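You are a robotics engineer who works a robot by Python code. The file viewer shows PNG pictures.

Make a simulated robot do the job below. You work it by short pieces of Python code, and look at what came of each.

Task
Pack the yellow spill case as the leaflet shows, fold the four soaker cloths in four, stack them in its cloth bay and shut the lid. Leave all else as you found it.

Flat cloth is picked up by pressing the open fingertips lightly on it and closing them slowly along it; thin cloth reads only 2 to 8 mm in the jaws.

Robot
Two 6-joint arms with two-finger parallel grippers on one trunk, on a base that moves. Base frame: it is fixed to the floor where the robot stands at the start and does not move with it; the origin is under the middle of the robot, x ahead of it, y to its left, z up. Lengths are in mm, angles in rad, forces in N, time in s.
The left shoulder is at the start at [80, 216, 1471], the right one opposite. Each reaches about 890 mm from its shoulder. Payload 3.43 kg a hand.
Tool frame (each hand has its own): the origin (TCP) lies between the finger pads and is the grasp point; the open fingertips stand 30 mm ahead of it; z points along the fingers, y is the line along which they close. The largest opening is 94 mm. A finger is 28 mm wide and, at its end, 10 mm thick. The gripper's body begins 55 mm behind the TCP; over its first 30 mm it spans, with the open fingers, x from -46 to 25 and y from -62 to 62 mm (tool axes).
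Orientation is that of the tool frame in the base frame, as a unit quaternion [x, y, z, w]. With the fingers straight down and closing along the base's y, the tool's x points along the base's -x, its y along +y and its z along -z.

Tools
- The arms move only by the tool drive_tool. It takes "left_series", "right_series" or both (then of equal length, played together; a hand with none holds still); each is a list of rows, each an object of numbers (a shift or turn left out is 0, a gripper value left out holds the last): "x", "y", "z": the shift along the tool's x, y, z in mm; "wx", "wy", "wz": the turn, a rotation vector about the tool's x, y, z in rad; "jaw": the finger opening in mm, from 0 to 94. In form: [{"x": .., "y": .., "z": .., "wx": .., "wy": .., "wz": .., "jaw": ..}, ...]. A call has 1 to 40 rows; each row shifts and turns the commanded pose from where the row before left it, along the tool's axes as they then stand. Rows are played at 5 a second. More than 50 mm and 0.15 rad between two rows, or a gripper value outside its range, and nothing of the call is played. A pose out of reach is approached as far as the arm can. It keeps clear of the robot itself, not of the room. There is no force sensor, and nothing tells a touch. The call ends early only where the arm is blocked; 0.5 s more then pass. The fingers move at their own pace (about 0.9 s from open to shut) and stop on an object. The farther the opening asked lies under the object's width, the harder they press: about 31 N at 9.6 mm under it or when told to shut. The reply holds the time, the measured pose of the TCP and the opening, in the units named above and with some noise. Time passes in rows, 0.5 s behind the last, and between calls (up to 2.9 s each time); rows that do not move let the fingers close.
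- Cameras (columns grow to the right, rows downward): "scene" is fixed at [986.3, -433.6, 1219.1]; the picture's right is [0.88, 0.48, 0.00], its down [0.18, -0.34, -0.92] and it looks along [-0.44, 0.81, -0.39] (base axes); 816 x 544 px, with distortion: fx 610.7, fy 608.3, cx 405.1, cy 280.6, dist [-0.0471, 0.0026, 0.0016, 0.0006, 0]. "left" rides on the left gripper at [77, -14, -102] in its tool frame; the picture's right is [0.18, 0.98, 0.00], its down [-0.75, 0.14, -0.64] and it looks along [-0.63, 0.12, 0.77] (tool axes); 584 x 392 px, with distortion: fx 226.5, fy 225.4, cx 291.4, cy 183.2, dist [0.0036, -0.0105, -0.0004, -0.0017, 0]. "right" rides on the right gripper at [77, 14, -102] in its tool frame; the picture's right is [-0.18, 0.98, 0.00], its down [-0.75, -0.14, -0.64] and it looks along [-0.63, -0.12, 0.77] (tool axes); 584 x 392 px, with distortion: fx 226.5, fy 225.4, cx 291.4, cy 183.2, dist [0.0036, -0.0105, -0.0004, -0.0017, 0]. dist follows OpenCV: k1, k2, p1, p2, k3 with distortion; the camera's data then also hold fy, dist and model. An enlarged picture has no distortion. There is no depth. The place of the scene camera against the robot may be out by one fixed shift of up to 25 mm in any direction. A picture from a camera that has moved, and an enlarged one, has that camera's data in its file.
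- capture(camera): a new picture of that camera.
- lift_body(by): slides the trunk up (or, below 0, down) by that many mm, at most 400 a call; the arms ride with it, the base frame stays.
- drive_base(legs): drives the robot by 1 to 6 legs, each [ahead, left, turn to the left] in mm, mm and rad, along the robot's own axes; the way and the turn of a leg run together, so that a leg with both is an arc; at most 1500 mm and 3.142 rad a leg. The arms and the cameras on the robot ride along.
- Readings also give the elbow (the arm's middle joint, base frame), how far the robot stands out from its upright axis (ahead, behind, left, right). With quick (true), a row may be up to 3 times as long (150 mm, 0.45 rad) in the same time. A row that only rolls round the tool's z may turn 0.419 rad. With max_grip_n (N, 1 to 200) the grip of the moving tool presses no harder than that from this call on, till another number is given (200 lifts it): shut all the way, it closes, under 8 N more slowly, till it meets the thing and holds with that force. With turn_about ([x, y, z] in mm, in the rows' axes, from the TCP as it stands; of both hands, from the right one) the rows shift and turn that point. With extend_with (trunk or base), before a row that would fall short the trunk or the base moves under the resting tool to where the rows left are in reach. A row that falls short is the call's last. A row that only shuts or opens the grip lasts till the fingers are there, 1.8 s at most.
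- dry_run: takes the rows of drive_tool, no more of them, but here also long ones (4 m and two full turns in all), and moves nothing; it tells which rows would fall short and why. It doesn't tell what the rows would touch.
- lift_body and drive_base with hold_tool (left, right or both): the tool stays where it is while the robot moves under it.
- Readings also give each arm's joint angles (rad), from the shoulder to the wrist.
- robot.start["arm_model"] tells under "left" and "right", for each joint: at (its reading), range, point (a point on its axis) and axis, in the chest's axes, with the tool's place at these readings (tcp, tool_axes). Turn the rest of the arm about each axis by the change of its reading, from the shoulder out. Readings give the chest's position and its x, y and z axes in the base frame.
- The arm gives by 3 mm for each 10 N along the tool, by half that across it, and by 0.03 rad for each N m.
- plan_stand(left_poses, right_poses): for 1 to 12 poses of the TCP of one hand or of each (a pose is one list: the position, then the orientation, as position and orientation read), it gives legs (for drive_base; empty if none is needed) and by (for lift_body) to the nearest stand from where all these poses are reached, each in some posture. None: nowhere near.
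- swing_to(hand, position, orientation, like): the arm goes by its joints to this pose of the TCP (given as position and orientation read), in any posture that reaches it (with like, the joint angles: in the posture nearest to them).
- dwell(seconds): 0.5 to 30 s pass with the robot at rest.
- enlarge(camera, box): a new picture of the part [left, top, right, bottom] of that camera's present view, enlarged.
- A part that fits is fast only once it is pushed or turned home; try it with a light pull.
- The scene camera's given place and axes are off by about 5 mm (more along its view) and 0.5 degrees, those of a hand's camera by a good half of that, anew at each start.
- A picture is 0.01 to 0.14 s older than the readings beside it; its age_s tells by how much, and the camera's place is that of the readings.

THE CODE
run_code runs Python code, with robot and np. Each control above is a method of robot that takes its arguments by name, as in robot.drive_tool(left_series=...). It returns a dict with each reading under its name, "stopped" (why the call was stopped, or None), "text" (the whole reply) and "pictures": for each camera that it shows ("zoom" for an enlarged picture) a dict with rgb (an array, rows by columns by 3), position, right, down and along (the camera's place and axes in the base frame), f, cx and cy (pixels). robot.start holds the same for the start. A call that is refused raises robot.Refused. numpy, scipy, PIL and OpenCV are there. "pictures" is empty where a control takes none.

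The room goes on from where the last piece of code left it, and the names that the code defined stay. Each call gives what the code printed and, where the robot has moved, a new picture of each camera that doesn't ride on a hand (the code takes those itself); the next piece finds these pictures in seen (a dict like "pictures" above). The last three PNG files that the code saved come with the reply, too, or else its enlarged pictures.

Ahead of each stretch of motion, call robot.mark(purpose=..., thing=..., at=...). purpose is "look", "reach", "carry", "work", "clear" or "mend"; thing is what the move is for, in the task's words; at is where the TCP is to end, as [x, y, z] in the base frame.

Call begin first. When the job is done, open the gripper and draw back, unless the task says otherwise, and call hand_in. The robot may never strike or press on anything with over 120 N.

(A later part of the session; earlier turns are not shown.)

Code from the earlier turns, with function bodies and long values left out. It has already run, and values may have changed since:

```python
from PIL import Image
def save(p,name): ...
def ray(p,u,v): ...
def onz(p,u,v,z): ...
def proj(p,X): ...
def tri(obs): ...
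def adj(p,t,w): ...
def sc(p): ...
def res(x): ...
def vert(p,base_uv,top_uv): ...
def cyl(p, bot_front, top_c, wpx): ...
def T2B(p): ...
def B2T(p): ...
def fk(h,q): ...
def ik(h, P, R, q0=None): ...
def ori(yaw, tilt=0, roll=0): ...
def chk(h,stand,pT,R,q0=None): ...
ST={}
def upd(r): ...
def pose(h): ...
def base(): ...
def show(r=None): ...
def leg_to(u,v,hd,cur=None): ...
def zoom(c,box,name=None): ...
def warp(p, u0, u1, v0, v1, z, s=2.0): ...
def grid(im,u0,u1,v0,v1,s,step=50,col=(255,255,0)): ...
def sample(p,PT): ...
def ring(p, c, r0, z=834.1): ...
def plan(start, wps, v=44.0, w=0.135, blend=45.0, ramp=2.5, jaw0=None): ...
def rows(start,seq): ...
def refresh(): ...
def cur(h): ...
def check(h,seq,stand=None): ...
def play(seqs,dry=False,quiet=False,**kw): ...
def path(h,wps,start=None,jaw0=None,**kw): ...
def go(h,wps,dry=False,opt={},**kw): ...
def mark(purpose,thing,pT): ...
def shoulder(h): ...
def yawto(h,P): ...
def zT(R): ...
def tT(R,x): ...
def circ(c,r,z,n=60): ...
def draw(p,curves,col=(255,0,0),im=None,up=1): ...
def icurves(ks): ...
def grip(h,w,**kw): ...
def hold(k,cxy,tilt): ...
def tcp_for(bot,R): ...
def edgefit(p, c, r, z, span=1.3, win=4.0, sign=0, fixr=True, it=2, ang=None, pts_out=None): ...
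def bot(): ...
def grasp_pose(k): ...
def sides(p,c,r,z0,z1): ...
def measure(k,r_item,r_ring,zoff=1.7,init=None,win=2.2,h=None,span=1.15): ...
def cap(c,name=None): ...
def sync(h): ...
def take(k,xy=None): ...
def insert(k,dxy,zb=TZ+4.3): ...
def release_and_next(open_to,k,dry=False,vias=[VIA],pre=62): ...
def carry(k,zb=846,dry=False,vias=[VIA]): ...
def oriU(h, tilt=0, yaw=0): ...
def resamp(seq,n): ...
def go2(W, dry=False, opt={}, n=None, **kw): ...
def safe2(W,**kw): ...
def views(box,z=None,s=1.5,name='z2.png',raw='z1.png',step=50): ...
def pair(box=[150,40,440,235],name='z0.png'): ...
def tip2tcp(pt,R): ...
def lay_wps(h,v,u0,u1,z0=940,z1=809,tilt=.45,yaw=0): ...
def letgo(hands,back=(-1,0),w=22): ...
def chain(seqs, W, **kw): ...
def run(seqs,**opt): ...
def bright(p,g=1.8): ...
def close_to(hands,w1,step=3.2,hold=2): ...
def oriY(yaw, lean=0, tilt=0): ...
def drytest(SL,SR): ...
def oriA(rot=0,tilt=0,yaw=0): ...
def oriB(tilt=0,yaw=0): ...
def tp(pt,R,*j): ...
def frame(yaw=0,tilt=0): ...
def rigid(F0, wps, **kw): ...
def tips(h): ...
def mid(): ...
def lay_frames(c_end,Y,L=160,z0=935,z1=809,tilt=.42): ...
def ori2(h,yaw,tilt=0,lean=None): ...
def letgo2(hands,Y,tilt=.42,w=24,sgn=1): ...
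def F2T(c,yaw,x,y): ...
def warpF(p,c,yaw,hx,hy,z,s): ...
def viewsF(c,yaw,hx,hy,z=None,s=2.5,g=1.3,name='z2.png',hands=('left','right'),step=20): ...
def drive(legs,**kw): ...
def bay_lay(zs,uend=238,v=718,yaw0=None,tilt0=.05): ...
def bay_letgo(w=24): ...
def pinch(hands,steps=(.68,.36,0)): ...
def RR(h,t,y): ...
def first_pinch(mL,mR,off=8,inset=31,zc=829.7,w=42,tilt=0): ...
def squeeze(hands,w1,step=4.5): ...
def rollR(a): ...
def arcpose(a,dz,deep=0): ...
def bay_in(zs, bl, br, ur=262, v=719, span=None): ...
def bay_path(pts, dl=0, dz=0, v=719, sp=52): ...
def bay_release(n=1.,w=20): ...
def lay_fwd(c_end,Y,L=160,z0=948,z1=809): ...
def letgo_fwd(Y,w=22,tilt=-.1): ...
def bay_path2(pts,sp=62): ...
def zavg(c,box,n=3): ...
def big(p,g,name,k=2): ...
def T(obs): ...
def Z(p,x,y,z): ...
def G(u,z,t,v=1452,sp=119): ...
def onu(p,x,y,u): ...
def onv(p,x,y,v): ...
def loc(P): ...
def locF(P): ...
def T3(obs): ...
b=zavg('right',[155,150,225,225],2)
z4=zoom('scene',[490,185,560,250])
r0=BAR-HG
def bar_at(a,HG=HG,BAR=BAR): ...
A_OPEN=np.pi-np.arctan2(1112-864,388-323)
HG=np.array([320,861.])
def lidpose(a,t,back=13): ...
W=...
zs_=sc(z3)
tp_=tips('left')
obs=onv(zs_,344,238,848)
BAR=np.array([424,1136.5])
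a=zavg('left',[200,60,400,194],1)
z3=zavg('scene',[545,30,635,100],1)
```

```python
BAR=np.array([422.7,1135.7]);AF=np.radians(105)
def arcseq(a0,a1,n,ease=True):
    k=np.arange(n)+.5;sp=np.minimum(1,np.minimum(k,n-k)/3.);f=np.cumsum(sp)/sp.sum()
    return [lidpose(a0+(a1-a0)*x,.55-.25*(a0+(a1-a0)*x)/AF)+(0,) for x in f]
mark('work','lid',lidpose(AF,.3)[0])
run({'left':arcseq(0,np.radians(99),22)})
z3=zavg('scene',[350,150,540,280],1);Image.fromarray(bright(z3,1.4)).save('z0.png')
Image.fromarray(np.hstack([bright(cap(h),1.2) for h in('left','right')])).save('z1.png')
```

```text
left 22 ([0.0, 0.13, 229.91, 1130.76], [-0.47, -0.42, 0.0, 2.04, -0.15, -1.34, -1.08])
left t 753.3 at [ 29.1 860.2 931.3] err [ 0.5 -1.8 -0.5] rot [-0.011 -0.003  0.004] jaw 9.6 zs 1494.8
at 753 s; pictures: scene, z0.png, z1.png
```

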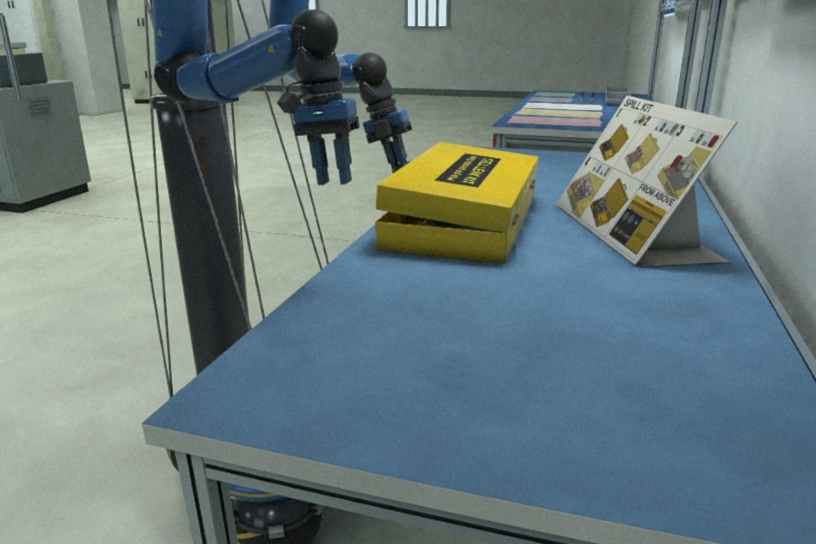

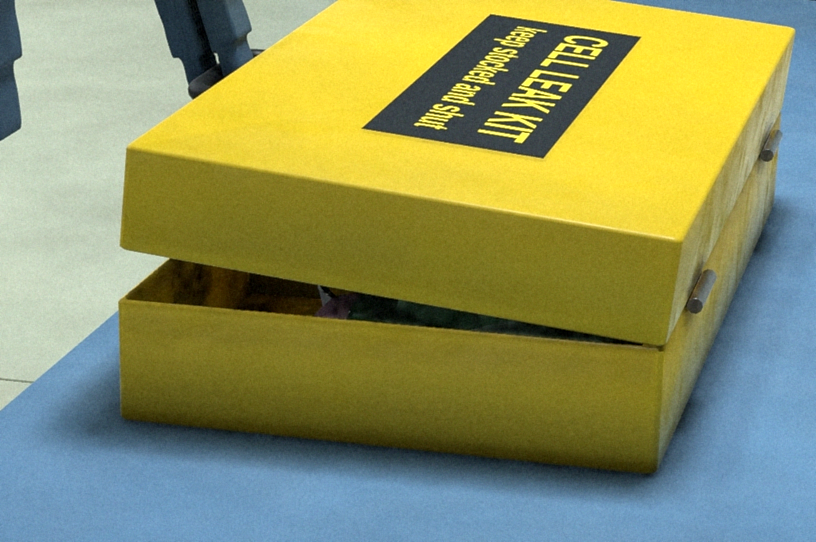

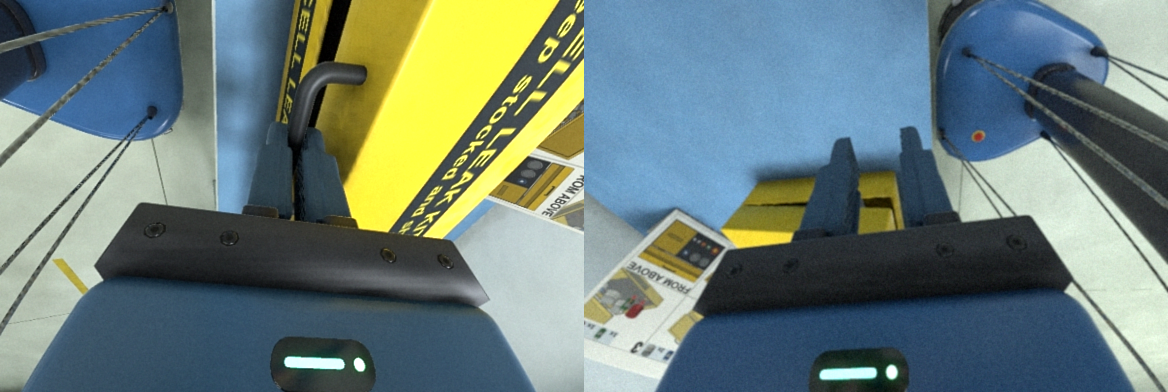

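```python
run({'left':arcseq(np.radians(99),np.radians(104.9),6)})
z3=zavg('scene',[350,150,540,280],1);Image.fromarray(bright(z3,1.4)).save('z0.png')
a=zavg('left',[220,0,420,150],1);Image.fromarray(bright(a,1.2)).save('z1.png')
```

```text
left 6 ([0.0, 0.53, 267.79, 1148.57], [-0.47, -0.42, 0.0, 1.94, -0.14, -1.26, -1.06])
left t 754.7 at [ 25.2 860.2 904.6] err [ 0.9 -1.8  2.6] rot [-0.006 -0.01   0.006] jaw 9.6 zs 1495.0
at 755 s; pictures: scene, z0.png, z1.png
```

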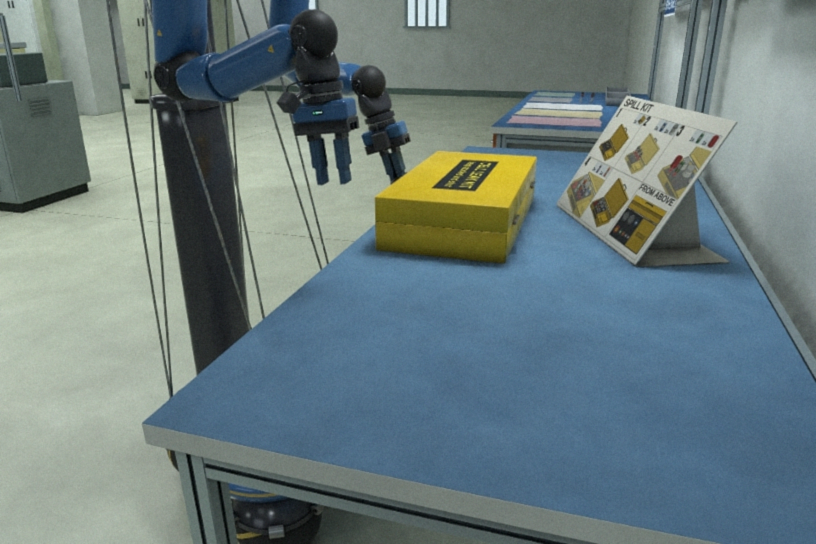

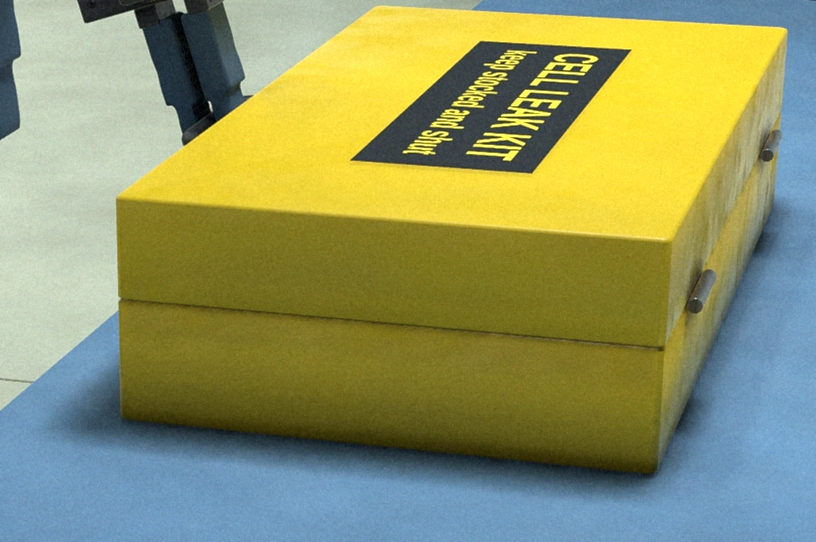

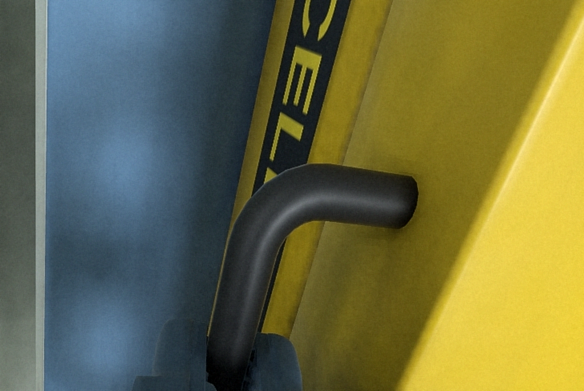

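```python
p,R=cur('left');d=zT(R)
mark('clear','lid',[0,930,1020])
s={'left':[(p+[0,0,1.5],R,18),(p+[0,0,2.5],R,18),(p+[0,0,2.5]-d*2,R,18),(p+[0,0,2.5]-d*14,R,18),(p+[0,0,2.5]-d*36,R,18)]}
run(chain(s,{'left':[(p-d*70,R,24),([0,930,1020],oriU('left',.2),50)]},v=30),max_grip_n=200)
r=robot.dwell(seconds=1.0);upd(r)
z3=zavg('scene',[350,130,560,280],2);Image.fromarray(bright(z3,1.3)).save('z0.png')
Image.fromarray(np.hstack([bright(cap(h),1.2) for h in('left','right')])).save('z1.png')
zs_=sc(zoom('scene',[360,180,540,280]));Image.fromarray(bright(zs_,1.5)).save('z2.png');show()
```

```text
left 12 ([0.0, 0.2, 240.41, 1148.58], [-0.14, -0.48, 0.0, 2.37, -0.03, -1.69, -1.43])
left t 757.8 at [  -0.6  928.2 1020.9] err [-0.6 -1.8  0.9] rot [-0.003 -0.005 -0.001] jaw 52.8 zs 1494.9
left [  -0.4  928.2 1020.8] z [ 0.203 -0.003 -0.979] y [ 0.979 -0.     0.203] jaw 50.0 q [-0.148, -0.485, 0.0, 2.375, -0.03, -1.688, -1.419]
right [ 40.2 468.7 999.6] z [ 0.098  0.006 -0.995] y [-0.995 -0.001 -0.098] jaw 30.0 q [0.227, -0.283, 0.0, 2.18, 0.03, -1.803, -1.801]
base [-298.547  741.985   -0.01  1494.9  ]
at 759 s; pictures: scene, z0.png, z1.png, z2.png
```

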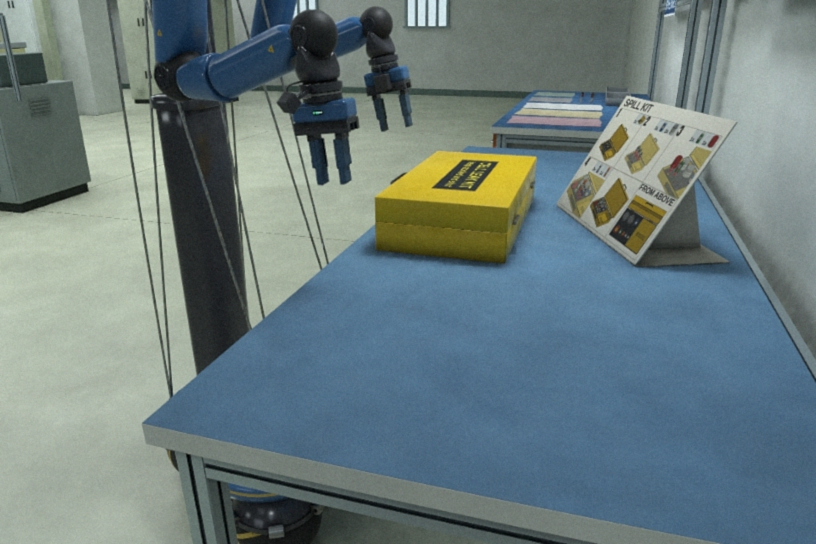

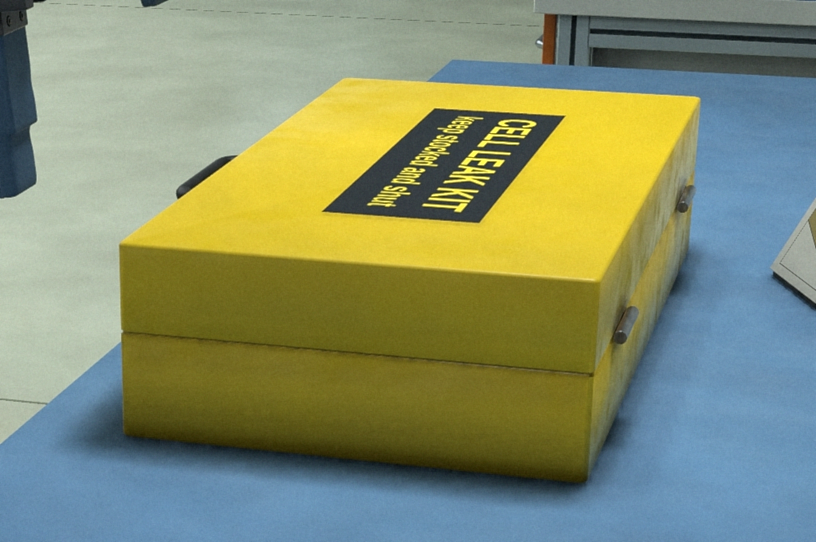

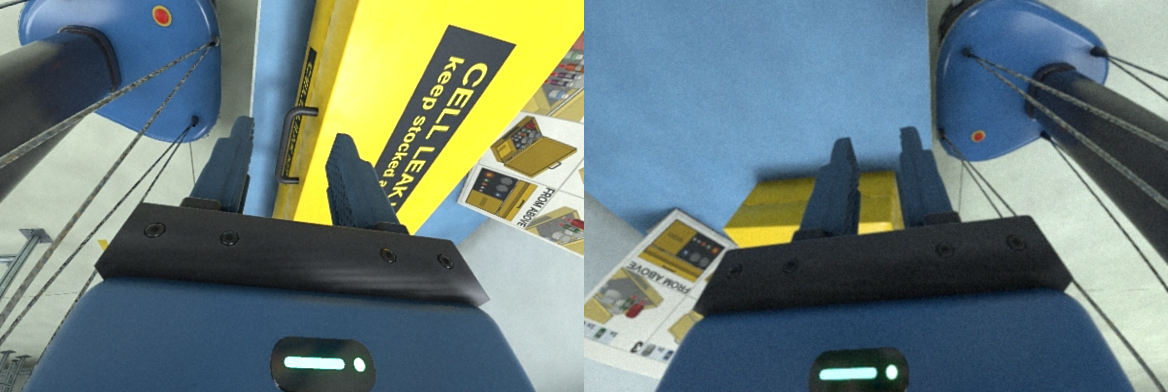

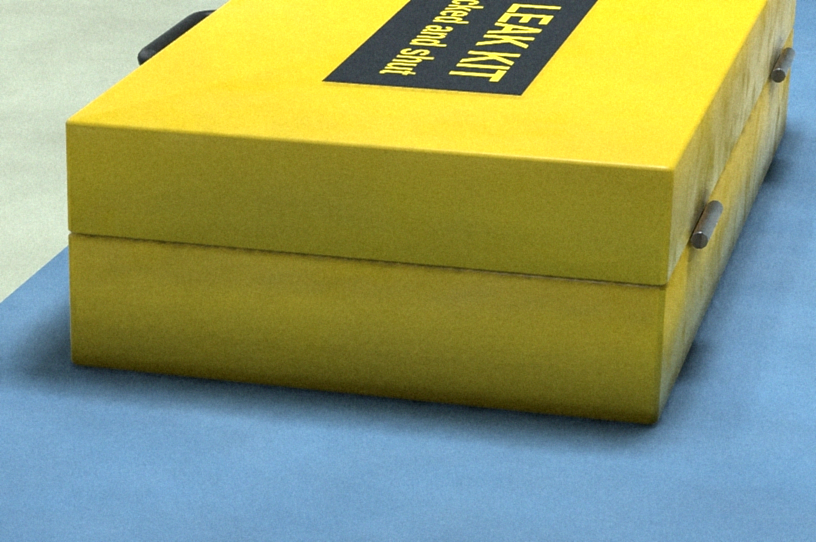

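Request:
hand_in()

```text
Handed in.
```

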